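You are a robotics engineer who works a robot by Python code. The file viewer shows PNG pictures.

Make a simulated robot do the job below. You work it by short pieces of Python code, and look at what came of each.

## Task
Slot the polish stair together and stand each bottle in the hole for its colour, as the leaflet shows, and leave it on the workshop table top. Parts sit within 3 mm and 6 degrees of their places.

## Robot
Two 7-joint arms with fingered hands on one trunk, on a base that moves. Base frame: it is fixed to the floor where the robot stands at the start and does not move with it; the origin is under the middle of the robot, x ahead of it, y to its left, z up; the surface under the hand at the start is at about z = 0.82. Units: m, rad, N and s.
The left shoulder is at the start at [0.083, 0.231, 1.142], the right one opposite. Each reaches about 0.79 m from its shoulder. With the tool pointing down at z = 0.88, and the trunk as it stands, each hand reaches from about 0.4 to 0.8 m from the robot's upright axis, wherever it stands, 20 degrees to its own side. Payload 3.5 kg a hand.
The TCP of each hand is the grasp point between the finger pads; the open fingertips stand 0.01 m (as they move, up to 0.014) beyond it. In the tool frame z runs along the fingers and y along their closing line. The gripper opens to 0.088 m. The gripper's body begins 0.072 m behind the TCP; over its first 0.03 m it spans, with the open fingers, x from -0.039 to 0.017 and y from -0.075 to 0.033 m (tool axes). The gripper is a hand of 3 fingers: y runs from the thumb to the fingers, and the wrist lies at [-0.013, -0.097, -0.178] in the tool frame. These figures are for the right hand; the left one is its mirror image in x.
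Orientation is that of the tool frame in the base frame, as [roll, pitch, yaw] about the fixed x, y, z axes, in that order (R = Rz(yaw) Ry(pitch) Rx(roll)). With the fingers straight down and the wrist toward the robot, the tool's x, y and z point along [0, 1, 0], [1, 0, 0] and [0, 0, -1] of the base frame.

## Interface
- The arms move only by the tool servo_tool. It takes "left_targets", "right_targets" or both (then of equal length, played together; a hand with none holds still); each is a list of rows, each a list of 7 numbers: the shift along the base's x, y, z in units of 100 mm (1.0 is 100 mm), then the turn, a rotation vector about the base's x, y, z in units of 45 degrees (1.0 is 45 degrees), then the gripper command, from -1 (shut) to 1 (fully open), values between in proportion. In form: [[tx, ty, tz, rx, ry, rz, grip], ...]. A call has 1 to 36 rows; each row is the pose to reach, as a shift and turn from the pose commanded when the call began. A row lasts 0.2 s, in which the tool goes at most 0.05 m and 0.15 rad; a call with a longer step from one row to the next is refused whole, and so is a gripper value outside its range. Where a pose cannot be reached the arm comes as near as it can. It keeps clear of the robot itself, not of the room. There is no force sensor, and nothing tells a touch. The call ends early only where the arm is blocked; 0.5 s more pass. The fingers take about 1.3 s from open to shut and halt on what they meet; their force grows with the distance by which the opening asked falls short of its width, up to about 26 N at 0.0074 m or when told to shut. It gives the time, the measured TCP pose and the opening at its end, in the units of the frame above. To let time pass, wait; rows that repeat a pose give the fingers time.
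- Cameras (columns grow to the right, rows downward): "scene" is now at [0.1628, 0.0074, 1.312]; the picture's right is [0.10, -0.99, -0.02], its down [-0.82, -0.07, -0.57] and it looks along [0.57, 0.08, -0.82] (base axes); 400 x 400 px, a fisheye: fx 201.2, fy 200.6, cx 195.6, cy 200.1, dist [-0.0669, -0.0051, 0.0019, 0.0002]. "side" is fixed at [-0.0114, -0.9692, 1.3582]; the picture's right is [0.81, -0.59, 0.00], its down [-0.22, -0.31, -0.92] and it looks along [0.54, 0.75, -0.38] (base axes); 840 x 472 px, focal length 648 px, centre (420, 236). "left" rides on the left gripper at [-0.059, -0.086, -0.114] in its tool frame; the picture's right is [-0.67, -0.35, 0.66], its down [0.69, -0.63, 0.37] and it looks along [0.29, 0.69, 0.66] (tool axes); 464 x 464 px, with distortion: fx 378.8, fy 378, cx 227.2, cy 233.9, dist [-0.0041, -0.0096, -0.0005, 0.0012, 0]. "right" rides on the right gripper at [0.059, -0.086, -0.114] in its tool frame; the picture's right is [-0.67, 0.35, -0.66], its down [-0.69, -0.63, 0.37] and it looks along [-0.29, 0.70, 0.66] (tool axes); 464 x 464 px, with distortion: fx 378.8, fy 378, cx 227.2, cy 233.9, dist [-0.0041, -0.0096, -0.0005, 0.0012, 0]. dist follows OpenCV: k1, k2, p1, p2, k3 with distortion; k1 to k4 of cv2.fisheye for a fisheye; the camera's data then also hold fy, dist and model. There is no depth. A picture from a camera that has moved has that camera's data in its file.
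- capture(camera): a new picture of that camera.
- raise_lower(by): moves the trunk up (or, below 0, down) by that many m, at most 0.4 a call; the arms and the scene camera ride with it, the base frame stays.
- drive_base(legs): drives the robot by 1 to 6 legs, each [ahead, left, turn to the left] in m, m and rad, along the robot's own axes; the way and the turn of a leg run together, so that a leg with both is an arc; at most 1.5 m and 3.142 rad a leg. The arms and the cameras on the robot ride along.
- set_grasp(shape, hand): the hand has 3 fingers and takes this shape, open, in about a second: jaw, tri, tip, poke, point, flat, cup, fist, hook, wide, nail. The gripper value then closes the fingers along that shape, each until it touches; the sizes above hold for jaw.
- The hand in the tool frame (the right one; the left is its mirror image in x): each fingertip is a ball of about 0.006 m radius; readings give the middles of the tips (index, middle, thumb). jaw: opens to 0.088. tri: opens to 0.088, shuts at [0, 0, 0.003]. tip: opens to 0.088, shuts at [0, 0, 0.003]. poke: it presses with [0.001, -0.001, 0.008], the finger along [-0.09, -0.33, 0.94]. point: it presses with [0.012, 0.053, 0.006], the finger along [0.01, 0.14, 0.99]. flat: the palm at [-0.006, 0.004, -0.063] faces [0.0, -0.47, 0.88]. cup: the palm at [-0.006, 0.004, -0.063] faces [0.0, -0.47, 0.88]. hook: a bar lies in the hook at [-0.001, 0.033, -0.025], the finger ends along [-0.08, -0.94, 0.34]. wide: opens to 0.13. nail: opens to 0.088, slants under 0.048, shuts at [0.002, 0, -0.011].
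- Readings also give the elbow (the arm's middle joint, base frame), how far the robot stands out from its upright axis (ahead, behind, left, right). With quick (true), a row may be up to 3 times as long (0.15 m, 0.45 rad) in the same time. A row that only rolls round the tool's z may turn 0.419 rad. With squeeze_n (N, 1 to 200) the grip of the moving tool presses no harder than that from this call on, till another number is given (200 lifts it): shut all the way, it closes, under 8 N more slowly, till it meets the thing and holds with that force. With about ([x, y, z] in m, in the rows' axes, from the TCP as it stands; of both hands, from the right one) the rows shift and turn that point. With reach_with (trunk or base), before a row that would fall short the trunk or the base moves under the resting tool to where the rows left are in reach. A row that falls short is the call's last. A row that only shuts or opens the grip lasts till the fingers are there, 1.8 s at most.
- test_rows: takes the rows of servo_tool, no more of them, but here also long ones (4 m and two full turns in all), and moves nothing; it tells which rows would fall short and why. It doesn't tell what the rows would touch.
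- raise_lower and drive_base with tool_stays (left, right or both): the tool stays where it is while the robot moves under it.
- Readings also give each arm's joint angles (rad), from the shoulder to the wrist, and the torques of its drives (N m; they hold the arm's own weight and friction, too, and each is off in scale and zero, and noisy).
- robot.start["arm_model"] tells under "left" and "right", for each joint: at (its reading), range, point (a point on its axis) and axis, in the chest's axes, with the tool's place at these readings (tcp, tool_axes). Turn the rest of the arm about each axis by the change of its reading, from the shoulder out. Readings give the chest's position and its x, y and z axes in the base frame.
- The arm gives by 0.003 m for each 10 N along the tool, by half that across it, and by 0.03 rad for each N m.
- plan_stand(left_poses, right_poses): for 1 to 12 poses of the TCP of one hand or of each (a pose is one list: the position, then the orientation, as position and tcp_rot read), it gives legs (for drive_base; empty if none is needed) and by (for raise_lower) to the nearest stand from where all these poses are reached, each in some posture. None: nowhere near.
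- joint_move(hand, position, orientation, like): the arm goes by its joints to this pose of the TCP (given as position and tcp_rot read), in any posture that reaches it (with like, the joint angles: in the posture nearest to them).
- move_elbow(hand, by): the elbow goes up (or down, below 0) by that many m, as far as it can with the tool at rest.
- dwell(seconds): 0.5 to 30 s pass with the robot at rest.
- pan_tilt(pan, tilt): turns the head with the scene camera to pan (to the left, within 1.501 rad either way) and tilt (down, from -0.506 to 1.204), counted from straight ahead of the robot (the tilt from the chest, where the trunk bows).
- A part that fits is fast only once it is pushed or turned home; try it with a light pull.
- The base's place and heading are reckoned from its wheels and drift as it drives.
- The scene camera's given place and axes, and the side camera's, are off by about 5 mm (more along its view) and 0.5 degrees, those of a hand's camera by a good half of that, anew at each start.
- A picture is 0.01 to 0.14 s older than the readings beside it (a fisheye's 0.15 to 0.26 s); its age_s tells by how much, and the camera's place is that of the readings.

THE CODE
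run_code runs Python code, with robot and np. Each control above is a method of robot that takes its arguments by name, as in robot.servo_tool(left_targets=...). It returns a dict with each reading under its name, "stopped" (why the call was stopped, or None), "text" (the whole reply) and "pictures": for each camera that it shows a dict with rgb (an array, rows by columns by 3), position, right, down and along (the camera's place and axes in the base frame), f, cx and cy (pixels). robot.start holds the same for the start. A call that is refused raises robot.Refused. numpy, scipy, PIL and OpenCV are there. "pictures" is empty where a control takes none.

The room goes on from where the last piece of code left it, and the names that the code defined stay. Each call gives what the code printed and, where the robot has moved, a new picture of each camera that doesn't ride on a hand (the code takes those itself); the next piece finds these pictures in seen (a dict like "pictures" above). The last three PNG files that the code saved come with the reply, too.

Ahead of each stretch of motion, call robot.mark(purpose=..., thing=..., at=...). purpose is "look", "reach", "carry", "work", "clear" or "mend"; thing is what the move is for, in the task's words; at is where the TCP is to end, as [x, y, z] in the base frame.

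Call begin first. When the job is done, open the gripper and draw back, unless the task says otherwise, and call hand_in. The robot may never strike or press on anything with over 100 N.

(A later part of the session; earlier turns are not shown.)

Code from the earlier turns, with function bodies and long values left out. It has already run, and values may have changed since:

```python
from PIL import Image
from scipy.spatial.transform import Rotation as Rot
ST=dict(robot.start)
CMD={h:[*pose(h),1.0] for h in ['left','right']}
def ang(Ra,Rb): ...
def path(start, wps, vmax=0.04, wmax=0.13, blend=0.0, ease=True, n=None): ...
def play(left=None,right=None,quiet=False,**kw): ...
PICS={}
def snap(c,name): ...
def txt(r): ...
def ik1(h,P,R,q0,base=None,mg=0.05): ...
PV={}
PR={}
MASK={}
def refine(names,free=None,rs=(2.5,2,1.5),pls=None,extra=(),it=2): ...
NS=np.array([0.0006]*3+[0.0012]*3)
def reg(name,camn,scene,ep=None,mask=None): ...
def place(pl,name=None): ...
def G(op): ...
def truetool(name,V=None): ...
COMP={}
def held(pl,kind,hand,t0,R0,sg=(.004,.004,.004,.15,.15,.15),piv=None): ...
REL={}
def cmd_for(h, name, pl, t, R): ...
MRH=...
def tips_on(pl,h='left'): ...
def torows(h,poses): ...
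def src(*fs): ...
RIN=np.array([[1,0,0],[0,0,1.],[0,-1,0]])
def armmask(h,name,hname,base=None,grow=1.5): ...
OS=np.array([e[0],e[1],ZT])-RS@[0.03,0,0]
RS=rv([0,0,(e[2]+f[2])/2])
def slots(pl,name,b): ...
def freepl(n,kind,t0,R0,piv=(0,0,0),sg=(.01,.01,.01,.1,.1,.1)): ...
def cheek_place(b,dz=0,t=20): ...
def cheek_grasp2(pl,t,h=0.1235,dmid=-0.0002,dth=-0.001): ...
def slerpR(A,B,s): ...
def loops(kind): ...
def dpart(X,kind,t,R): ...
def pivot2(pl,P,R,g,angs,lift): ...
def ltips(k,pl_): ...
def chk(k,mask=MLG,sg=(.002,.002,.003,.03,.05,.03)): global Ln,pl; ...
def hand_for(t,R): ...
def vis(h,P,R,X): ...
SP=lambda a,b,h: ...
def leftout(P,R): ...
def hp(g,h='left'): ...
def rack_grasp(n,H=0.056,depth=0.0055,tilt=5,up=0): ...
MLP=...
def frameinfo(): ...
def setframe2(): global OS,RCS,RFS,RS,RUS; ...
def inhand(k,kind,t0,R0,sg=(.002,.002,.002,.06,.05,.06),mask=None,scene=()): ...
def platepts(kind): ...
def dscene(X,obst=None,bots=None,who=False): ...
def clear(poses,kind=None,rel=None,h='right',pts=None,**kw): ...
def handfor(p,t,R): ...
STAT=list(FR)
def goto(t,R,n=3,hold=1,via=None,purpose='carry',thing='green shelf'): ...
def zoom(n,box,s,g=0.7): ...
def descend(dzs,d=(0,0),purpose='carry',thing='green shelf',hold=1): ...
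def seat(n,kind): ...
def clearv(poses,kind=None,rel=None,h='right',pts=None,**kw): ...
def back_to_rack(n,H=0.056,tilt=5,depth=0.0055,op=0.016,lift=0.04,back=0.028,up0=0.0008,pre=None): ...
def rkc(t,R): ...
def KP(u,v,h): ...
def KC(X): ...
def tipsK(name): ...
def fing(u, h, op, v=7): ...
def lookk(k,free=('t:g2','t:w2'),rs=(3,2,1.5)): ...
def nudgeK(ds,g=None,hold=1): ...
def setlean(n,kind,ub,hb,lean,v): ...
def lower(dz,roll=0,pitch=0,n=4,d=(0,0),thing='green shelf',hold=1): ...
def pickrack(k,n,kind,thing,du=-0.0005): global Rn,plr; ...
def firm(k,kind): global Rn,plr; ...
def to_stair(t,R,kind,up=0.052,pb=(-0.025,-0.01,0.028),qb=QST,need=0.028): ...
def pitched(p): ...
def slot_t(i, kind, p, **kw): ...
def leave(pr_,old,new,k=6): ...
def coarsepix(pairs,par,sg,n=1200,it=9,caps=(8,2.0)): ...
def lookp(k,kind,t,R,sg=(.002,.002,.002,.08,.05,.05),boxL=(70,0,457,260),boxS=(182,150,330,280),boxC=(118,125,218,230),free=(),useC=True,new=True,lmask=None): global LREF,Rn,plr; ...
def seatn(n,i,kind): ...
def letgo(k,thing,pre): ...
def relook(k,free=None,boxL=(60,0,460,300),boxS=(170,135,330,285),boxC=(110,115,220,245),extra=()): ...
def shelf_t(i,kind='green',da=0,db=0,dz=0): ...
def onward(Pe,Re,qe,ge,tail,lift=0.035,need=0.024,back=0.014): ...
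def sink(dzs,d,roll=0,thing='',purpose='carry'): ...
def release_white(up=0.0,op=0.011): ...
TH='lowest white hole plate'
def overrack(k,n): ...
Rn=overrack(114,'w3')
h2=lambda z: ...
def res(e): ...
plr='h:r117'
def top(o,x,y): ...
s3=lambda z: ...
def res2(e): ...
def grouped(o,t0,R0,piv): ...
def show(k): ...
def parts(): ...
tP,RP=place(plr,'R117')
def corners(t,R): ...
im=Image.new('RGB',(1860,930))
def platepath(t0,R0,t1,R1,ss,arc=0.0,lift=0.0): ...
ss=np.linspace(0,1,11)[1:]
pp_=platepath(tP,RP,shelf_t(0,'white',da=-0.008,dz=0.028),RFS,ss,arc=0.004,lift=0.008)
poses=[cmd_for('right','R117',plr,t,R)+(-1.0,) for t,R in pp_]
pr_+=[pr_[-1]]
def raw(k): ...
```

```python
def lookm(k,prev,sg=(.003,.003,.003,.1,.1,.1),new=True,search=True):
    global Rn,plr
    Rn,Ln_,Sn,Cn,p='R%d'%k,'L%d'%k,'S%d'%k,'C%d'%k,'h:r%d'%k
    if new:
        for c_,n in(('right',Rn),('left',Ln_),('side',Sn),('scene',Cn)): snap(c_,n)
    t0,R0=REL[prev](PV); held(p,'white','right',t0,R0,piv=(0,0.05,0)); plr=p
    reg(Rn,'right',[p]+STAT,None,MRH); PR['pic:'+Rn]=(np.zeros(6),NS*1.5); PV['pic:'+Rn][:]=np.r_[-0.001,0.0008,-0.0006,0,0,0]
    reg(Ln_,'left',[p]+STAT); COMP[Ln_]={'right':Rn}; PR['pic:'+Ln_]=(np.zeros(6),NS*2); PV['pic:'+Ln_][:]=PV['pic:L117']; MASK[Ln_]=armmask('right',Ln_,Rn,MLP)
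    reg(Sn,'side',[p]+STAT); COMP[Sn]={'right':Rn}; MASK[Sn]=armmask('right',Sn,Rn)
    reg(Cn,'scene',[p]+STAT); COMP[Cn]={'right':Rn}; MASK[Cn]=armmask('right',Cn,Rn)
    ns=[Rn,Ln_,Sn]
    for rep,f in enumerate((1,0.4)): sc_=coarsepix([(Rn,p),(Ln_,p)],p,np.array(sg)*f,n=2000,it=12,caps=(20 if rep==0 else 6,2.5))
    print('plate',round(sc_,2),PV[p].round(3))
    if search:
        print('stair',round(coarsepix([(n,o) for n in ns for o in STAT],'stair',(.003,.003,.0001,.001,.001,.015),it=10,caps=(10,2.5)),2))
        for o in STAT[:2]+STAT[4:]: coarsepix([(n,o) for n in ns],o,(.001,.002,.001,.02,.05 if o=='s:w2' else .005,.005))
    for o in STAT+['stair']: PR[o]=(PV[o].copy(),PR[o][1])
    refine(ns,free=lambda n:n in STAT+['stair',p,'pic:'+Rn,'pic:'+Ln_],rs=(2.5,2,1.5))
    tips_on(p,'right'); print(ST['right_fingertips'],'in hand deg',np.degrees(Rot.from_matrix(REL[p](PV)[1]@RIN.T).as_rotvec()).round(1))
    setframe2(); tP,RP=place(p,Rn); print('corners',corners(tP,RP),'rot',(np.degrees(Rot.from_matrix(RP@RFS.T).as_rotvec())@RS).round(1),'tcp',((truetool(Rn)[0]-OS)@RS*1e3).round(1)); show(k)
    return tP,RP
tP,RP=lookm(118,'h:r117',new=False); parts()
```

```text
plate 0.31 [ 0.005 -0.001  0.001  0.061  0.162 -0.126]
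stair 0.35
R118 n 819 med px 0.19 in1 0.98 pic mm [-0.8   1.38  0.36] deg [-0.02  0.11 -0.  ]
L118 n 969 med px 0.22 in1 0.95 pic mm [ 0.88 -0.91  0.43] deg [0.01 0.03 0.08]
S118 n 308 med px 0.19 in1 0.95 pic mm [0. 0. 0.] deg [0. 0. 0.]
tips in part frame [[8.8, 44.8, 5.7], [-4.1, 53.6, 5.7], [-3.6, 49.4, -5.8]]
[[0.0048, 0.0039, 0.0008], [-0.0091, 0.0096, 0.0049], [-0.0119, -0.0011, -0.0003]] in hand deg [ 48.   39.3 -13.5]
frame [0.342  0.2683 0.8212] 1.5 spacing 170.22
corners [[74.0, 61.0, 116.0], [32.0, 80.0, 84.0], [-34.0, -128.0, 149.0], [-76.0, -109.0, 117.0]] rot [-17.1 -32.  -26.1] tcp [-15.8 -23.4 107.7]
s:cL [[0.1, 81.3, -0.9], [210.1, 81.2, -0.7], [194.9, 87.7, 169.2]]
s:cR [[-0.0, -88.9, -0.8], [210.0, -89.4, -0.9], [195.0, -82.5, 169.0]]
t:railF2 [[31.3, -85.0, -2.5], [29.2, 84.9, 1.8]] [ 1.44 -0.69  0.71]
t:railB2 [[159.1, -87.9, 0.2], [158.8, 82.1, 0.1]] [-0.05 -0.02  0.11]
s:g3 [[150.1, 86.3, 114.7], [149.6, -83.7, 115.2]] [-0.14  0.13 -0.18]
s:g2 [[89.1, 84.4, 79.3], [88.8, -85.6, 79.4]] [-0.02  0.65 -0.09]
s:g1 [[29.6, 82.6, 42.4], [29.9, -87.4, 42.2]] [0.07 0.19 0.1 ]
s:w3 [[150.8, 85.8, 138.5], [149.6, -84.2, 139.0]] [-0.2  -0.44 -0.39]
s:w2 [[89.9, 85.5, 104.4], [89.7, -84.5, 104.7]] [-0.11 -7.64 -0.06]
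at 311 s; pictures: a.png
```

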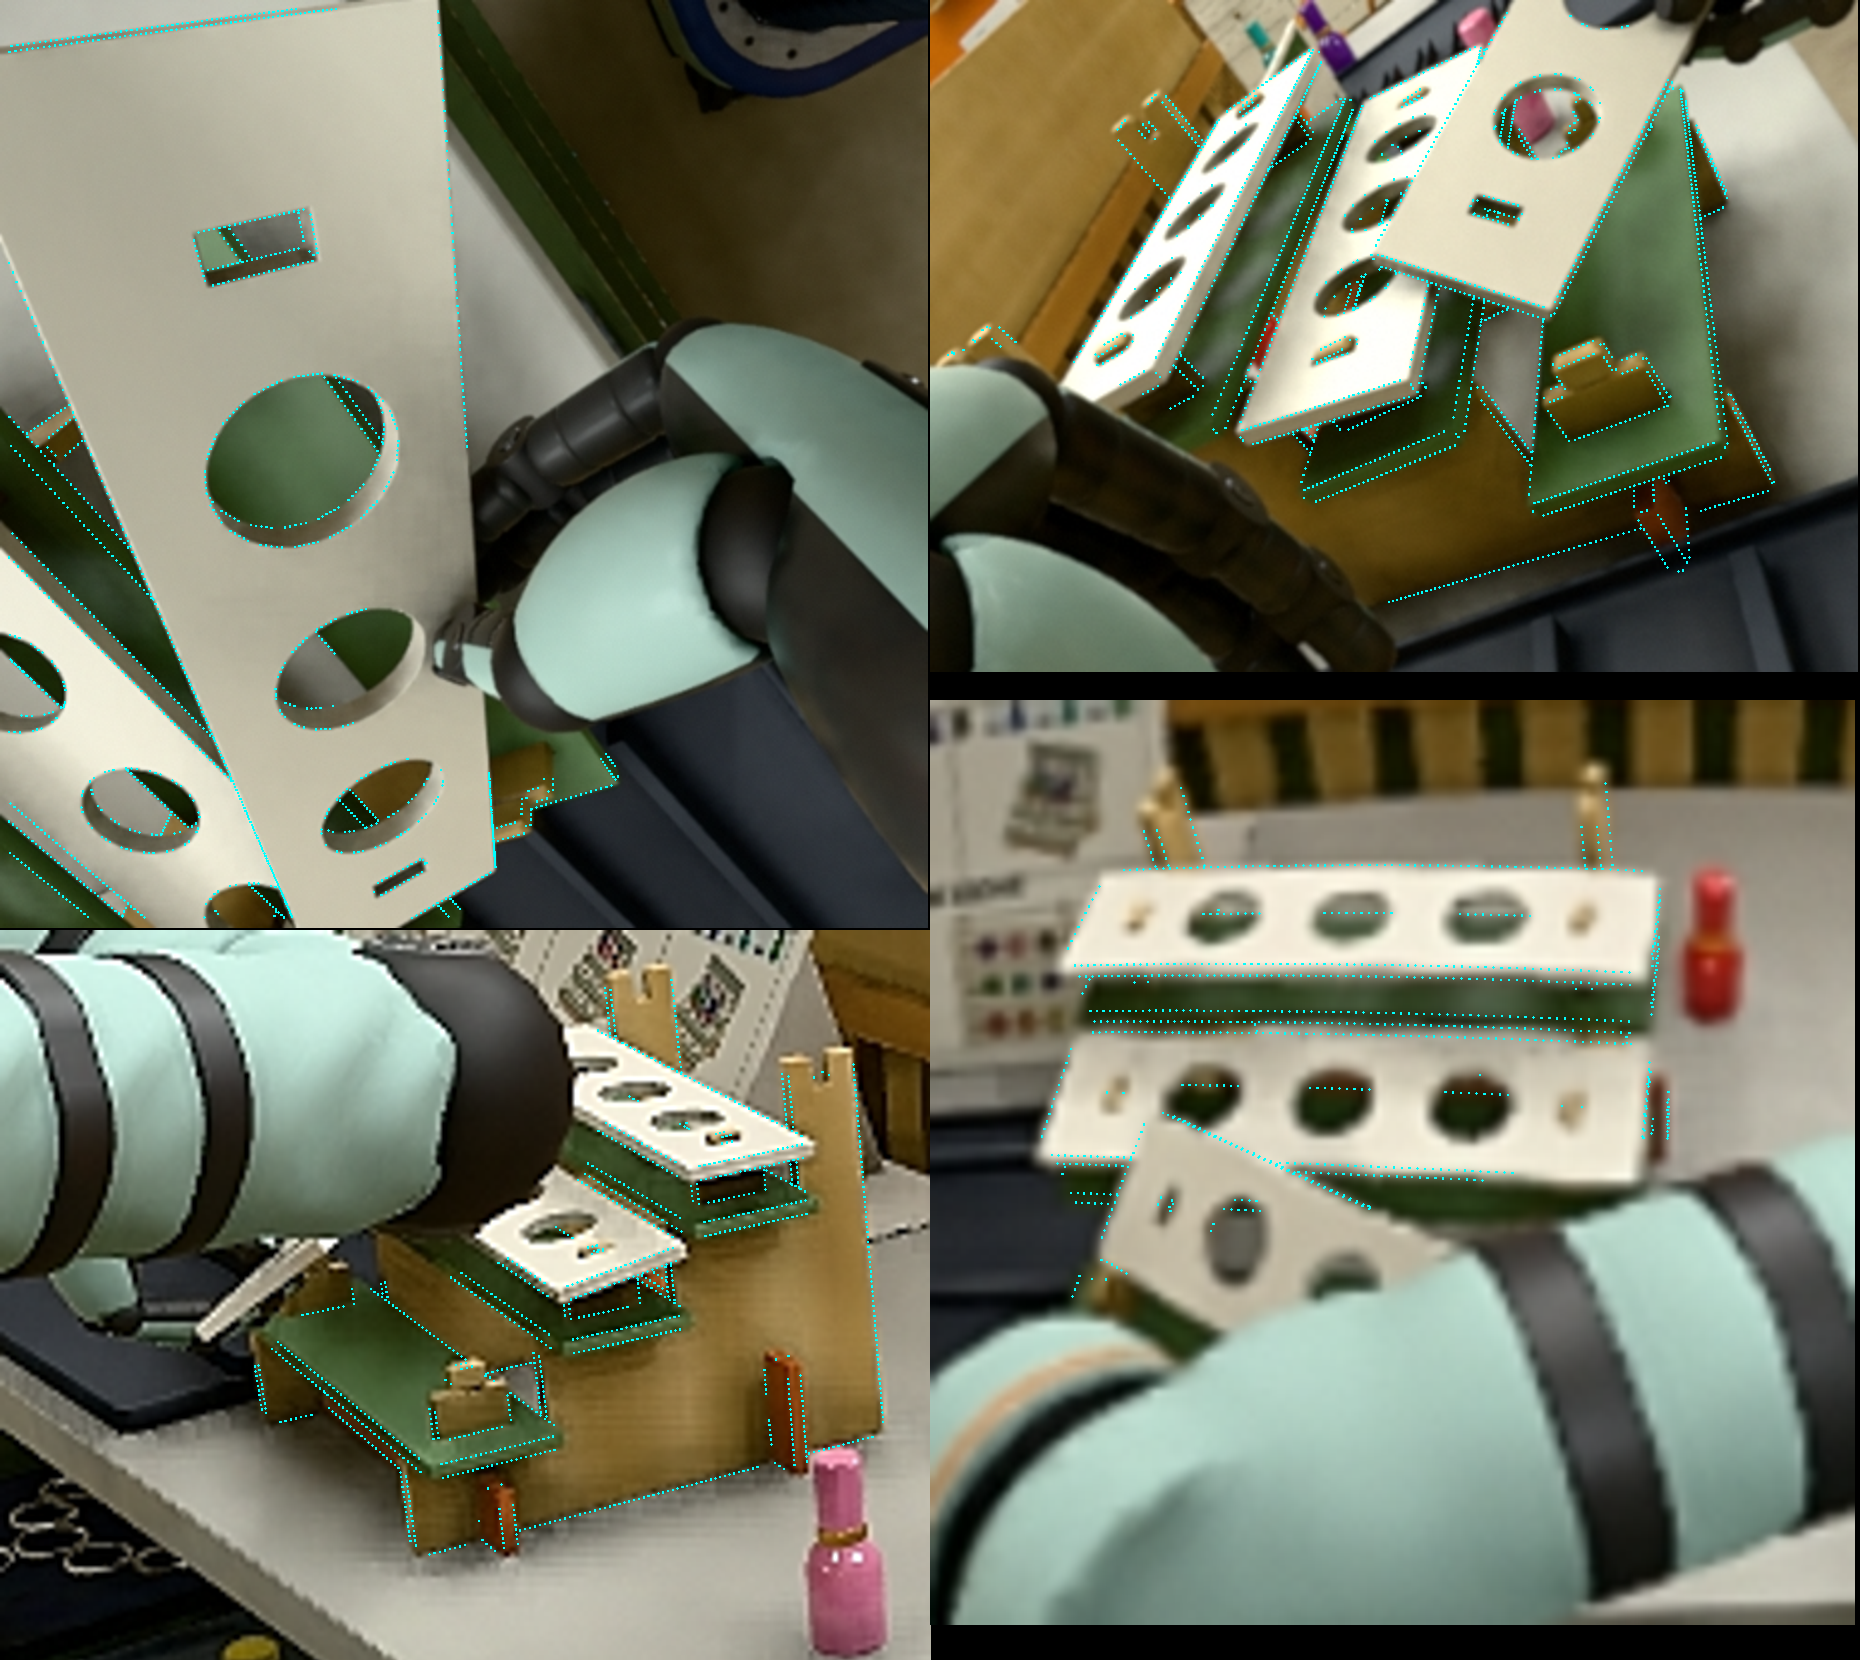

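```python
raw(118)
parts()
tP,RP=place(plr,Rn); print(corners(tP,RP))
print(CMD['right']); print({k:v for k,v in ST.items() if k not in('pictures','arm_model','text')})
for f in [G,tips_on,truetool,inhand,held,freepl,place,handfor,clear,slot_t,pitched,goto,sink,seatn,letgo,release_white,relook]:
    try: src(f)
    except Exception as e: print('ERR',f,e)
```

```text
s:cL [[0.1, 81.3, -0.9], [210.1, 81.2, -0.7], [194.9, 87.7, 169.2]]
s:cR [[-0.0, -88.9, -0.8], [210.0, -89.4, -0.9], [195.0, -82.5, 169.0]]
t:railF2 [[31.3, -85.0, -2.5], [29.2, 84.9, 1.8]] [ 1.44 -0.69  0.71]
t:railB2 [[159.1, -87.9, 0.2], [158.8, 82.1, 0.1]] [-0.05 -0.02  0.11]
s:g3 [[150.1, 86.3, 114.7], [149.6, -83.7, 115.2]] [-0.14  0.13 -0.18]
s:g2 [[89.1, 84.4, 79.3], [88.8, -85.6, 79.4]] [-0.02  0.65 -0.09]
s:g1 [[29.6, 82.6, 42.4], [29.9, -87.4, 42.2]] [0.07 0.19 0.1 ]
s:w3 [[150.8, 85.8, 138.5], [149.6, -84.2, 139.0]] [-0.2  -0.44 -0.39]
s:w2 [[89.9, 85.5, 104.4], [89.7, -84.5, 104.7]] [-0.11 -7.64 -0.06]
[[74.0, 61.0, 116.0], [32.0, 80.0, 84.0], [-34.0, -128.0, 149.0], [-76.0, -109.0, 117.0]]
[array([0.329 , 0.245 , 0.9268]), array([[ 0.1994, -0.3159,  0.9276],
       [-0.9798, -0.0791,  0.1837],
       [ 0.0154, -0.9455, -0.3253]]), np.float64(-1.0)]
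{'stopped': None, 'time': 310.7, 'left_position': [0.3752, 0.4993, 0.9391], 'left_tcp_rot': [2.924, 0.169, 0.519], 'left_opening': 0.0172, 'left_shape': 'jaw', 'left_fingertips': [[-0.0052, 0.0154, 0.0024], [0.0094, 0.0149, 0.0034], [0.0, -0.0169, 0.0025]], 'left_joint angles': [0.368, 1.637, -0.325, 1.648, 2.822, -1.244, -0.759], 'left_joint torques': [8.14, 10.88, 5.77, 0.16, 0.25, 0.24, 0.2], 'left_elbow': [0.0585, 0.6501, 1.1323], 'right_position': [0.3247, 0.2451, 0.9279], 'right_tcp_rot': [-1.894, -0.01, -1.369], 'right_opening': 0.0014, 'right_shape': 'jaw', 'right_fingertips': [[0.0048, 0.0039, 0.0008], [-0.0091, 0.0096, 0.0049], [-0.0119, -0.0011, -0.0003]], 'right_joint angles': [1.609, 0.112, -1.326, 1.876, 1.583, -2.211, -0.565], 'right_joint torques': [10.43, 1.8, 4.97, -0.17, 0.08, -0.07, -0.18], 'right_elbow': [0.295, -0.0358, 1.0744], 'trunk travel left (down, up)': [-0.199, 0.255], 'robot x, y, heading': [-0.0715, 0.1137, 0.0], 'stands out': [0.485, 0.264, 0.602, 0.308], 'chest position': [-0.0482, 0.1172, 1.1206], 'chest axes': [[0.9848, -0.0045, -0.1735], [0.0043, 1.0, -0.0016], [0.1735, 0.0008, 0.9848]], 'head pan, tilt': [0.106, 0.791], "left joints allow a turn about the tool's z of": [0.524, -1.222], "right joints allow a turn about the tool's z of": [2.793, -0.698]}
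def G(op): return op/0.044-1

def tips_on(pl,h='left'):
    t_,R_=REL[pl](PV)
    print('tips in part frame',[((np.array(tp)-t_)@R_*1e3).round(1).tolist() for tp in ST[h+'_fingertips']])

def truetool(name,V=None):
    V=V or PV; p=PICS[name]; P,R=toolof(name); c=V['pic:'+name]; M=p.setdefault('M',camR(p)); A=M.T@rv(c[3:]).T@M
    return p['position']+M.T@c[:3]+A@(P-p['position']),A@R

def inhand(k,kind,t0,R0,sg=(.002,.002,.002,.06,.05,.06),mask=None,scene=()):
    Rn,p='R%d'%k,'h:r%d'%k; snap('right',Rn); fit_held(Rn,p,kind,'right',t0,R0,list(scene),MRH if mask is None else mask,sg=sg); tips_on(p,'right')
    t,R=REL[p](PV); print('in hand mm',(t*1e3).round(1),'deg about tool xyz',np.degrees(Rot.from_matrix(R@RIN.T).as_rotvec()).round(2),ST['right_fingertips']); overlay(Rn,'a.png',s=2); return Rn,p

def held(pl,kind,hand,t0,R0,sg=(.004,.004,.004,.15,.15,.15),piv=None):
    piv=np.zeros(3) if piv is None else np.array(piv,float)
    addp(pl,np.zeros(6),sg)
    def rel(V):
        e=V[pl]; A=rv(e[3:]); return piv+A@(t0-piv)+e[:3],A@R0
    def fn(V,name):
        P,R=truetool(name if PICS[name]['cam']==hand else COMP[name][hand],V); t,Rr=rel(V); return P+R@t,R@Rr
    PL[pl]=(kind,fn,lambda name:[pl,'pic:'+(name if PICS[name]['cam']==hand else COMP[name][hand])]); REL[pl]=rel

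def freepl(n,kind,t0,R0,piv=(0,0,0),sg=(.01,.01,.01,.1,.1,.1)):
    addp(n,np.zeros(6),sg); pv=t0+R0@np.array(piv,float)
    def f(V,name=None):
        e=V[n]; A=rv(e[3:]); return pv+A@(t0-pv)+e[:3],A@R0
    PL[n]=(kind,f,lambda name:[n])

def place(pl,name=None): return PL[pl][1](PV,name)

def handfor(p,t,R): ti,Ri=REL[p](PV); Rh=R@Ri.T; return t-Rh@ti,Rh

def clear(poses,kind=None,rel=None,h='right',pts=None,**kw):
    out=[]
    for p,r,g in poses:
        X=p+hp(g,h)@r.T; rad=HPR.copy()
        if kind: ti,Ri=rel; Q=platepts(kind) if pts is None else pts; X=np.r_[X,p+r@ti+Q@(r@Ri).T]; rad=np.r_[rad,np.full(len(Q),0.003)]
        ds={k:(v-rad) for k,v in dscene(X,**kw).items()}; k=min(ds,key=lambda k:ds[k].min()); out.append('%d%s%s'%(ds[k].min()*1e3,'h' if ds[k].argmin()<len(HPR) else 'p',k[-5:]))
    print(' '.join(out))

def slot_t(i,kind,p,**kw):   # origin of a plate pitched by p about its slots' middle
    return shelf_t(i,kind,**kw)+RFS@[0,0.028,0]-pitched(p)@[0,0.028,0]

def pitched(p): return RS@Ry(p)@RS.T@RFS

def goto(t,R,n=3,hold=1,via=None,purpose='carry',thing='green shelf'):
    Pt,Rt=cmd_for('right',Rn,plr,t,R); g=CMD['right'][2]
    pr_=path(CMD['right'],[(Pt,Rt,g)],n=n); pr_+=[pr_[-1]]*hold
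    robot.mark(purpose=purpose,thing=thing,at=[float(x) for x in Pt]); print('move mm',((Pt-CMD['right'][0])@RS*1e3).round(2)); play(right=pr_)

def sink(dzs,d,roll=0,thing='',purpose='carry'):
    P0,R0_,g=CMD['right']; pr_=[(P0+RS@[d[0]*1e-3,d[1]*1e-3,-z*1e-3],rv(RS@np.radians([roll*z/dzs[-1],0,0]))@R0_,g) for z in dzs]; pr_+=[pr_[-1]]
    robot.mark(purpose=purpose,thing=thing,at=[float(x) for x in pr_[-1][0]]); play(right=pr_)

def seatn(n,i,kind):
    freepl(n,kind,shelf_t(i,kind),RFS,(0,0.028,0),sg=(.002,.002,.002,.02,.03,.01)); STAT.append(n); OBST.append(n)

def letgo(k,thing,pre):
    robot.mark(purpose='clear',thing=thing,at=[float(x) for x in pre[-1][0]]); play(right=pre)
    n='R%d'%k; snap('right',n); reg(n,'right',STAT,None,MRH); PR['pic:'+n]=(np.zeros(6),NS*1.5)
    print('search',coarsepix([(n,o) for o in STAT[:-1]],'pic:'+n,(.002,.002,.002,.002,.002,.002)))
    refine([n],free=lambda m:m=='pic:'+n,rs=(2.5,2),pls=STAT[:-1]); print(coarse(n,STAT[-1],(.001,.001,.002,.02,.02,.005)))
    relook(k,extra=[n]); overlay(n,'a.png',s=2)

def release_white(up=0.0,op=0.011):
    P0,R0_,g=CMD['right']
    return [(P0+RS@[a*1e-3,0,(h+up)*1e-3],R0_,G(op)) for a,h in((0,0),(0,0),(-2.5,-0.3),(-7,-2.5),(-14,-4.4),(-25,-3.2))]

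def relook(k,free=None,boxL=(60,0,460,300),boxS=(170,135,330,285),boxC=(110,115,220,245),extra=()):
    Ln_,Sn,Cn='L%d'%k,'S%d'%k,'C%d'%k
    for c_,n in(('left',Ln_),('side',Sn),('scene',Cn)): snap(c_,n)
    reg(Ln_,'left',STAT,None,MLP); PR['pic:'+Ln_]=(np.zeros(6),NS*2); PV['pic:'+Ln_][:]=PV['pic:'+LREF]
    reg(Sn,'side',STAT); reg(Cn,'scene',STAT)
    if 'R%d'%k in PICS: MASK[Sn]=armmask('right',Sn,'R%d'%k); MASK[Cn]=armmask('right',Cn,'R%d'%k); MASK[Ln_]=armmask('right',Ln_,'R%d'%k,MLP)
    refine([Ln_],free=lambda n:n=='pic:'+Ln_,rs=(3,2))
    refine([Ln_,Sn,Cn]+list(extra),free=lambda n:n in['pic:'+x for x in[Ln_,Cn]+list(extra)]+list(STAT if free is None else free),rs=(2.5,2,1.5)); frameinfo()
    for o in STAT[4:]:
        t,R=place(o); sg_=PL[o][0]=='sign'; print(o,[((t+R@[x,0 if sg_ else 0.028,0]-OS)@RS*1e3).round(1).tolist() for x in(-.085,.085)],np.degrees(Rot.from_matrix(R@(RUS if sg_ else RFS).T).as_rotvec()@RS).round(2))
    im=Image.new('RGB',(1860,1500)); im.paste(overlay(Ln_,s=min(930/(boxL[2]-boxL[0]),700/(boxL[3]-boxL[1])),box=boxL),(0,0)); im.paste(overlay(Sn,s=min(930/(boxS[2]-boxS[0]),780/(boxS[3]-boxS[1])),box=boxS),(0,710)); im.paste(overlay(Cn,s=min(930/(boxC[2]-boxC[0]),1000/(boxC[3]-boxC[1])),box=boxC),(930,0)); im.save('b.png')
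at 311 s; pictures: a.png
```

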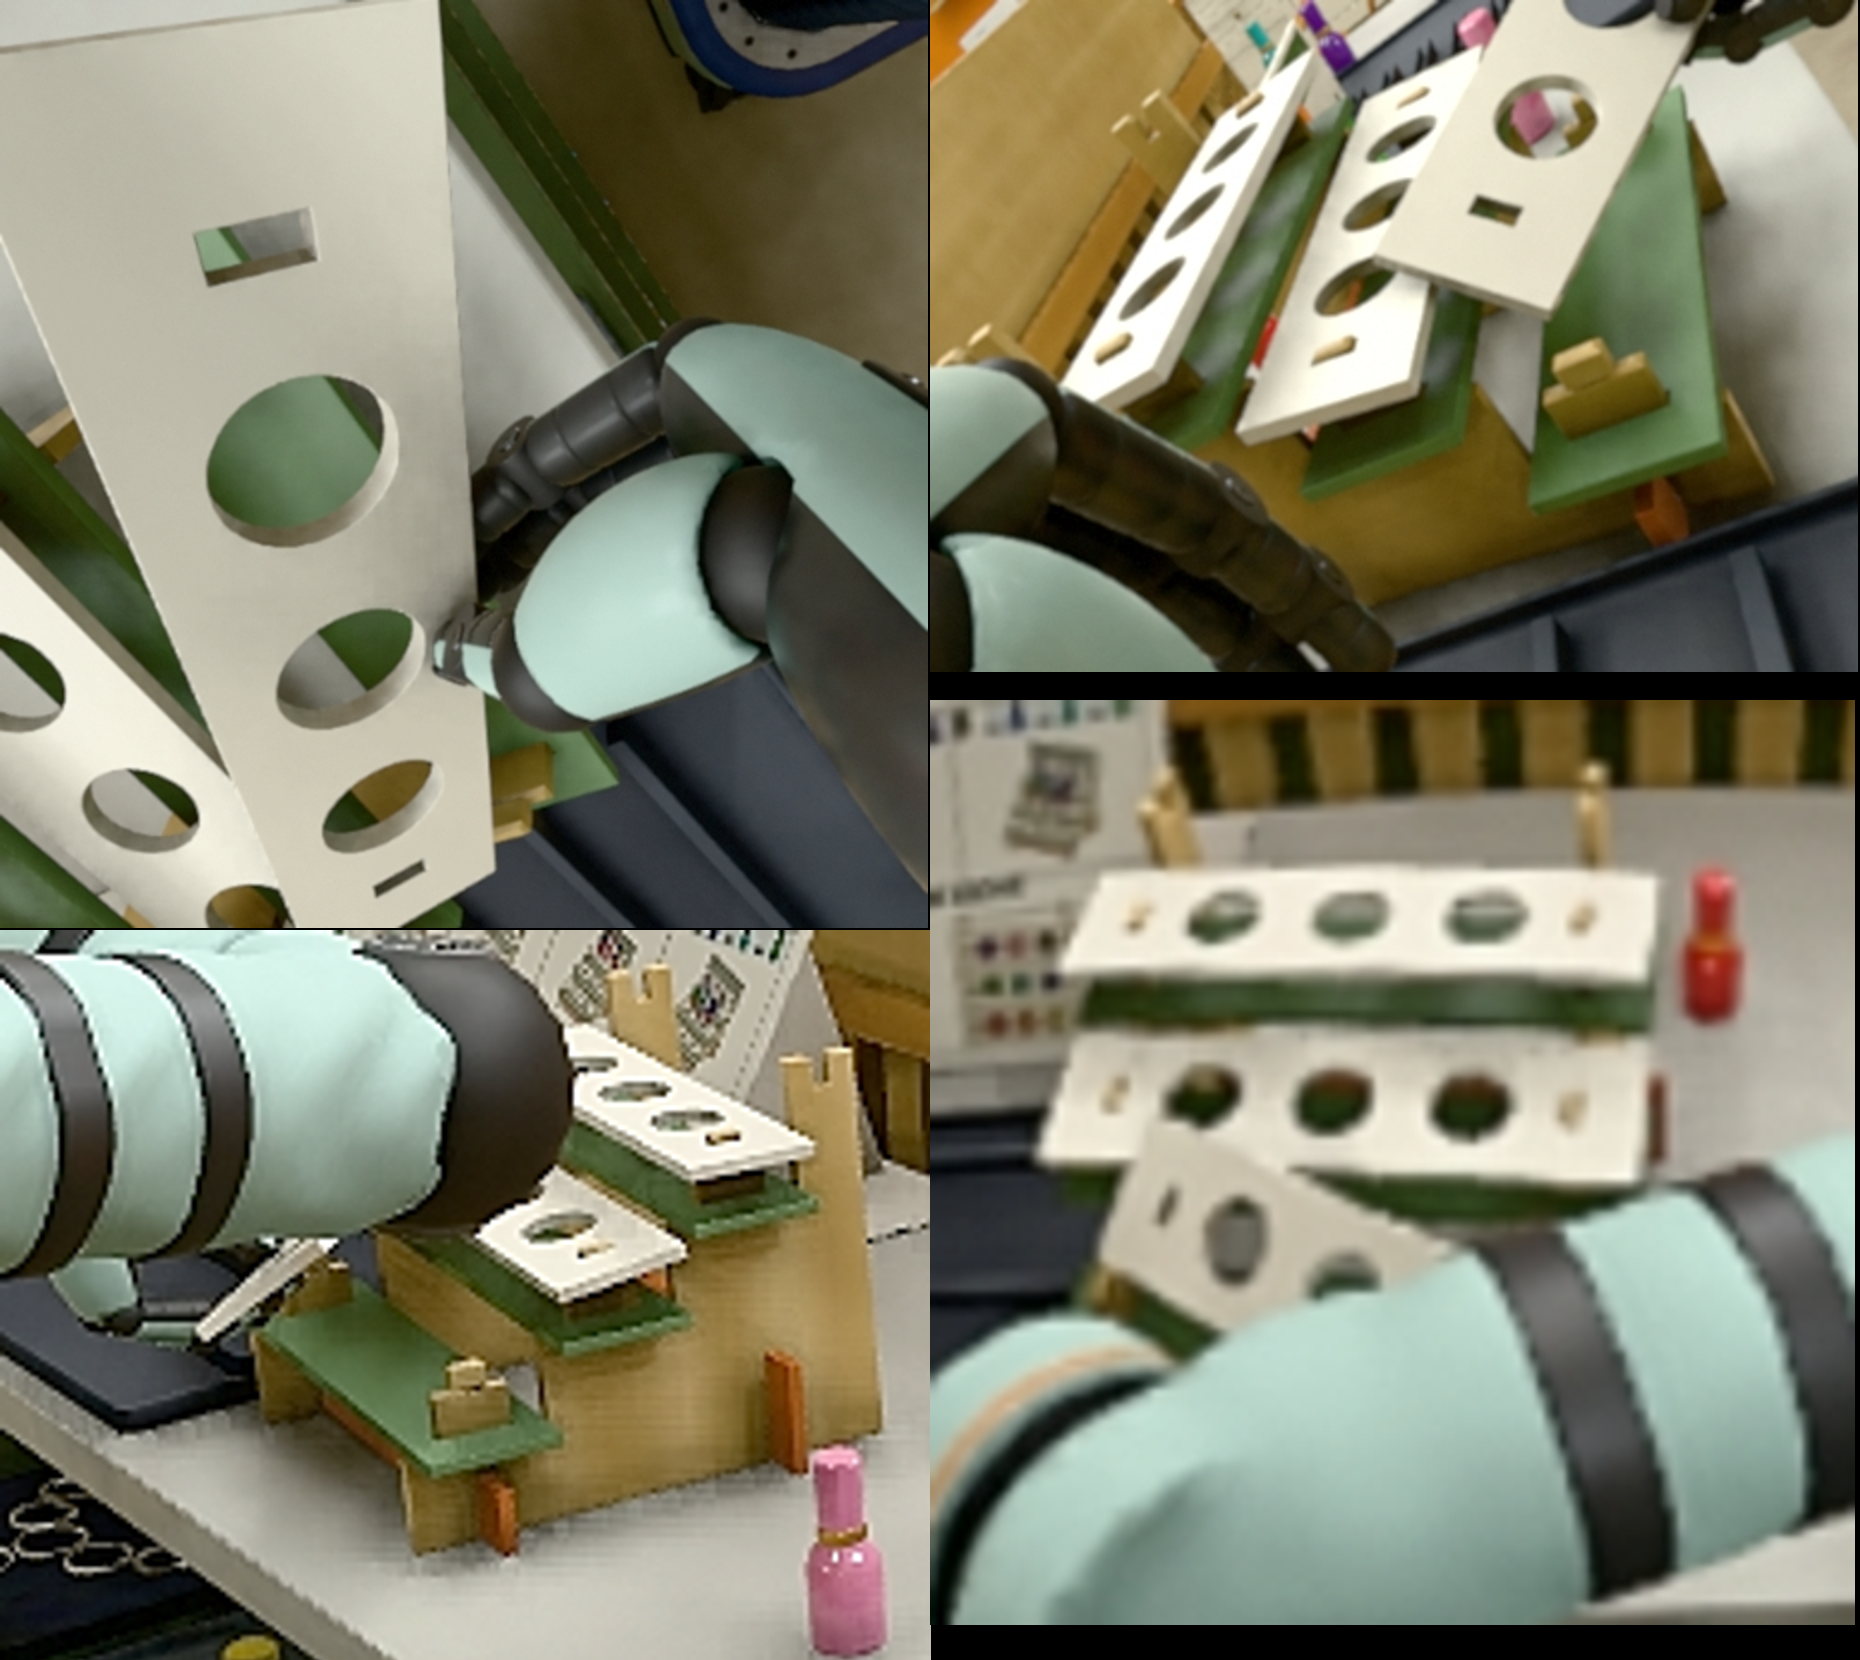

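```python
import linecache,re
for k in (114,115,116,117,118):
    n='R%d'%k; p='h:r%d'%k
    if n in PICS and p in REL:
        t_,R_=REL[p](PV); tp=np.array(PICS[n]['st']['right_fingertips'])
        print(k,'tool',(tp*1e3).round(1).tolist(),'op',PICS[n]['st']['right_opening'],'\n   plate',((tp-t_)@R_*1e3).round(1).tolist(),'n',R_[:,2].round(2),'deg',np.degrees(Rot.from_matrix(R_@RIN.T).as_rotvec()).round(1))
print(RIN.round(3))
N=0
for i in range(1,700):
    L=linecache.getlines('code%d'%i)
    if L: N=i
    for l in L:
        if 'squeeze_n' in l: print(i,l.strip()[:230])
print(N)
```

```text
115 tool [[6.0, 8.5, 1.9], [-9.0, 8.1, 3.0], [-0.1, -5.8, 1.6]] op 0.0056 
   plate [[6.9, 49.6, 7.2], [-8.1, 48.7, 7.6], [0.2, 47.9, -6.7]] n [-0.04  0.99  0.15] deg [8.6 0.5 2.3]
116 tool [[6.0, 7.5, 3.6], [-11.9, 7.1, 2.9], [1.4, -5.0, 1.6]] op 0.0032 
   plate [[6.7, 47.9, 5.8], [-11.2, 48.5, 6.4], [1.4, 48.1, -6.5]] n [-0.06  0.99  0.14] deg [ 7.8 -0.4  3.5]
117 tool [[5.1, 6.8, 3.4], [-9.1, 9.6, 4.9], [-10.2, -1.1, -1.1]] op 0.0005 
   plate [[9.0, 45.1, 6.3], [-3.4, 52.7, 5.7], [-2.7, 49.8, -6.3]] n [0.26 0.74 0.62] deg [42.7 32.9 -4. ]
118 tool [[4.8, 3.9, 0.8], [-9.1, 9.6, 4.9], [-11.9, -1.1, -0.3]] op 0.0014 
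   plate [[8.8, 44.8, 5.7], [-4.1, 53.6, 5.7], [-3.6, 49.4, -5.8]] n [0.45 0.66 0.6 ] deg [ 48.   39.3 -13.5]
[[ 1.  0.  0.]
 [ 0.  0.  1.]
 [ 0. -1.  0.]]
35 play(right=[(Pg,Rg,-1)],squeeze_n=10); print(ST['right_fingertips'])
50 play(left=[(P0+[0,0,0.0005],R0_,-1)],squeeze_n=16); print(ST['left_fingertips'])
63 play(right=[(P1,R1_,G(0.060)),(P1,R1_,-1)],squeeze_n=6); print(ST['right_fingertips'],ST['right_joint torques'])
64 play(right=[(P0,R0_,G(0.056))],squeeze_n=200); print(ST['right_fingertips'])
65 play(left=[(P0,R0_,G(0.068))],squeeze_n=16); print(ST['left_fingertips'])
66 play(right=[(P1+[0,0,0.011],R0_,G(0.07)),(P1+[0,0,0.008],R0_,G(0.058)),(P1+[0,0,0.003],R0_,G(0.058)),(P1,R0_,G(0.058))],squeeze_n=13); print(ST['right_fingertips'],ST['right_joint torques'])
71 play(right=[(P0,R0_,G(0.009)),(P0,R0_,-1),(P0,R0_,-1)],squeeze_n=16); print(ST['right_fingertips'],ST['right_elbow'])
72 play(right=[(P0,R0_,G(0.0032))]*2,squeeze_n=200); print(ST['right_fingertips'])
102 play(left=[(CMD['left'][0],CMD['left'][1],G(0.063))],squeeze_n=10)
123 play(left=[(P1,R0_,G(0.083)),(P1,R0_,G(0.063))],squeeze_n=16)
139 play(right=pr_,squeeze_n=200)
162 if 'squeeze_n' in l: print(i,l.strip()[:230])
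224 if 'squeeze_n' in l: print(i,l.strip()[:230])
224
at 311 s; pictures: none, as the robot has not moved
```

```python
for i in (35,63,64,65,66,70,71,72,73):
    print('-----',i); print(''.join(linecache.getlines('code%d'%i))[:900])
for n,p in PICS.items():
    if p['cam']=='right' and n.startswith('R'):
        st=p['st']; print(n,st['time'],st['right_opening'],(np.array(st['right_fingertips'])*1e3).round(1).tolist())
```

```text
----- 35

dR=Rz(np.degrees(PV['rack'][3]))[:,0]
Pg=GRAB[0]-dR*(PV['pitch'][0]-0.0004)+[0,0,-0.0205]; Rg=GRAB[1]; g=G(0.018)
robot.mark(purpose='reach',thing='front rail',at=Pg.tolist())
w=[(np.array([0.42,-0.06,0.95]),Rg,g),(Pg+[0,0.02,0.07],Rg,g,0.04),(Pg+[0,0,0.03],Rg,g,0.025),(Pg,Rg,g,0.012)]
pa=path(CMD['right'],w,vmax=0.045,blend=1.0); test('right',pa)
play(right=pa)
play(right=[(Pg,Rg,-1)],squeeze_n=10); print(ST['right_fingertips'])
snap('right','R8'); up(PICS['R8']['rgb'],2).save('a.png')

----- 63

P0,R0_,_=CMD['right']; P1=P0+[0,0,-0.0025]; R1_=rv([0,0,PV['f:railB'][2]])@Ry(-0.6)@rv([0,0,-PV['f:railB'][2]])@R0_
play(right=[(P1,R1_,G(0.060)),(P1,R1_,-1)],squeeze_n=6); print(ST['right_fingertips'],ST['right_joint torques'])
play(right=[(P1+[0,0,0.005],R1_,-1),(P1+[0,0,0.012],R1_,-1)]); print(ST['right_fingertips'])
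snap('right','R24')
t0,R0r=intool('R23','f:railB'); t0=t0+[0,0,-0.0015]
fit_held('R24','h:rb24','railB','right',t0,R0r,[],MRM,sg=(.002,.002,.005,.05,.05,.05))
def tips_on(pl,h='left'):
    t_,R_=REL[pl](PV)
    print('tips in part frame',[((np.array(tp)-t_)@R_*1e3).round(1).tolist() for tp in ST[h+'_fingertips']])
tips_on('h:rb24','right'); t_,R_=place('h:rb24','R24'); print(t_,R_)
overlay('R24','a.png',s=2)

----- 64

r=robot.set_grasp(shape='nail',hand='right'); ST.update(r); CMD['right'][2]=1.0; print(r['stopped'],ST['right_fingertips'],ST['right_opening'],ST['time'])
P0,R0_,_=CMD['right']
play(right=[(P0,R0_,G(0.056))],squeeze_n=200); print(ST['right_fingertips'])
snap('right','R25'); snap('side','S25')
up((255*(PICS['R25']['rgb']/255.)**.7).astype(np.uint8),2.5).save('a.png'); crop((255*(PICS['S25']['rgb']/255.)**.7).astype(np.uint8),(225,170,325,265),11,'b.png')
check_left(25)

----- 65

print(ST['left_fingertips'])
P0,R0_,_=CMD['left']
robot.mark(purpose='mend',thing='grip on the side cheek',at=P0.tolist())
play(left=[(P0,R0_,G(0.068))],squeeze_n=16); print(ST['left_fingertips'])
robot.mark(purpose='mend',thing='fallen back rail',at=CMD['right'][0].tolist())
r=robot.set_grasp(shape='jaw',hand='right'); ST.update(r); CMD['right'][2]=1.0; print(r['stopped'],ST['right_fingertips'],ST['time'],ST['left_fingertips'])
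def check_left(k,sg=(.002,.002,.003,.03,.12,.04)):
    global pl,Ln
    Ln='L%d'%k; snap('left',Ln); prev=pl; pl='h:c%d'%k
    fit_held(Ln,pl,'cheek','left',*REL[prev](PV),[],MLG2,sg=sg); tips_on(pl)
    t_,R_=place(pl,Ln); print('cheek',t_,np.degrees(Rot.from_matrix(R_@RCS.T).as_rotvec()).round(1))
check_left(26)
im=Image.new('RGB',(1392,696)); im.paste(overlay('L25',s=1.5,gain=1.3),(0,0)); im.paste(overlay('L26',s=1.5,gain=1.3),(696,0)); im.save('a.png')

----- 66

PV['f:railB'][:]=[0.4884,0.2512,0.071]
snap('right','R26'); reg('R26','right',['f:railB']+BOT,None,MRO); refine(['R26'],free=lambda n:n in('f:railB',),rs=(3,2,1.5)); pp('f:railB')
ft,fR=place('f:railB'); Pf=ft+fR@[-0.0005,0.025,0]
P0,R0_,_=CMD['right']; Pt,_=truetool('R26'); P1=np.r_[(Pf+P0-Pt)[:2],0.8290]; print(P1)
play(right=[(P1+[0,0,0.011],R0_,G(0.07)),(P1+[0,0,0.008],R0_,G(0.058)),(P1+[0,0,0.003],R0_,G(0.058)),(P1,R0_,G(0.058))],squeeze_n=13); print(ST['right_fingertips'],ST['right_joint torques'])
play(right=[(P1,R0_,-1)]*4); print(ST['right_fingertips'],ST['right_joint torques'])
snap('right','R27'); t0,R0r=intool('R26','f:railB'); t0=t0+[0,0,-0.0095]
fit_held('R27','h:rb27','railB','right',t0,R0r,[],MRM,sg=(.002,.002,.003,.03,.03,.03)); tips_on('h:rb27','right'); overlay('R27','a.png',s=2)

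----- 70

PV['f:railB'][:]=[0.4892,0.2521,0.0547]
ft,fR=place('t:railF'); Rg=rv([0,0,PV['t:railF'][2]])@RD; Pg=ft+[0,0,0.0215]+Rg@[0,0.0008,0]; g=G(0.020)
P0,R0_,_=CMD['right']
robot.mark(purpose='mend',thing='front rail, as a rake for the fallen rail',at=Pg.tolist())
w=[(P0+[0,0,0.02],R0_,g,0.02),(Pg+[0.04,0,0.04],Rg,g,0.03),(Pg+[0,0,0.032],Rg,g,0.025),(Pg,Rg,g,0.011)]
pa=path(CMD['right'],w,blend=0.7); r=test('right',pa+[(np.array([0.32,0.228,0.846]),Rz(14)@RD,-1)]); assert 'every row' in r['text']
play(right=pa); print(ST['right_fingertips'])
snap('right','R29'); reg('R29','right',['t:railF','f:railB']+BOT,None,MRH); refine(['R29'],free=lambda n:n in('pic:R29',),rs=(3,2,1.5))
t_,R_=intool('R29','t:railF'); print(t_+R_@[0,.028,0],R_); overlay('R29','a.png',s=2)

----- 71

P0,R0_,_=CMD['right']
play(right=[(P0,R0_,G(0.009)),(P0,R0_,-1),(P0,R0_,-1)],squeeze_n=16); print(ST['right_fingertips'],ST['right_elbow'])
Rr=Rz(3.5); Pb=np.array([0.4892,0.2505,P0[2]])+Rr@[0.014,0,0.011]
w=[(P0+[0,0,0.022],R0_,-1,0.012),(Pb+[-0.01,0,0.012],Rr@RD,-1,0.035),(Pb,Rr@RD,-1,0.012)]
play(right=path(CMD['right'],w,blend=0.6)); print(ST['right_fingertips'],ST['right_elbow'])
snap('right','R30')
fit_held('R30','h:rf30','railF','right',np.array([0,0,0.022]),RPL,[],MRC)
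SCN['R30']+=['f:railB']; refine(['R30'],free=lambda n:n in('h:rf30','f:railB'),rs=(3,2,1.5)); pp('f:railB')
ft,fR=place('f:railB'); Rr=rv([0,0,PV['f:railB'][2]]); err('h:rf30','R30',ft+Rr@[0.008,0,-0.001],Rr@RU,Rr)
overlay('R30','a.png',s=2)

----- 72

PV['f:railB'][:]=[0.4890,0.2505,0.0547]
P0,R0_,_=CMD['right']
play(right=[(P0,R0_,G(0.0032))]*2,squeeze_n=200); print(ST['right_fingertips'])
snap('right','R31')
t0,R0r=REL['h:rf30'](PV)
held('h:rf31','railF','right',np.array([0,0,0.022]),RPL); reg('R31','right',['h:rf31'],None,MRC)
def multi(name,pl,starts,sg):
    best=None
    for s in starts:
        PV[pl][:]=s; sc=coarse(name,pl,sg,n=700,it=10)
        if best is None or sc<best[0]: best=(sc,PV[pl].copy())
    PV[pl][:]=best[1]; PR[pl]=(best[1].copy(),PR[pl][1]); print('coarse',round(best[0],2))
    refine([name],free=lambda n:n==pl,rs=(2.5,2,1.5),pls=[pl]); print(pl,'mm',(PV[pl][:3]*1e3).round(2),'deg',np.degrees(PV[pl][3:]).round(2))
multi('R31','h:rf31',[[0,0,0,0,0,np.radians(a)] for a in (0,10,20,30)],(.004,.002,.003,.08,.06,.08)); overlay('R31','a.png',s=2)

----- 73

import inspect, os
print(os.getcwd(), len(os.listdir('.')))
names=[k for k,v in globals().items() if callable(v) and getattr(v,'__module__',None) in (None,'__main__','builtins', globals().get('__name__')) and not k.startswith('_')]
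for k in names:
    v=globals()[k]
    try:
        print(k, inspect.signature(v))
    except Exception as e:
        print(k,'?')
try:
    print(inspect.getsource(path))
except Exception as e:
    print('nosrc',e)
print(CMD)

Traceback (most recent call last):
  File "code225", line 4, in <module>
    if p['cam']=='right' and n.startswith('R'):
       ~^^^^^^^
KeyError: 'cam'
at 311 s; pictures: none, as the robot has not moved
```

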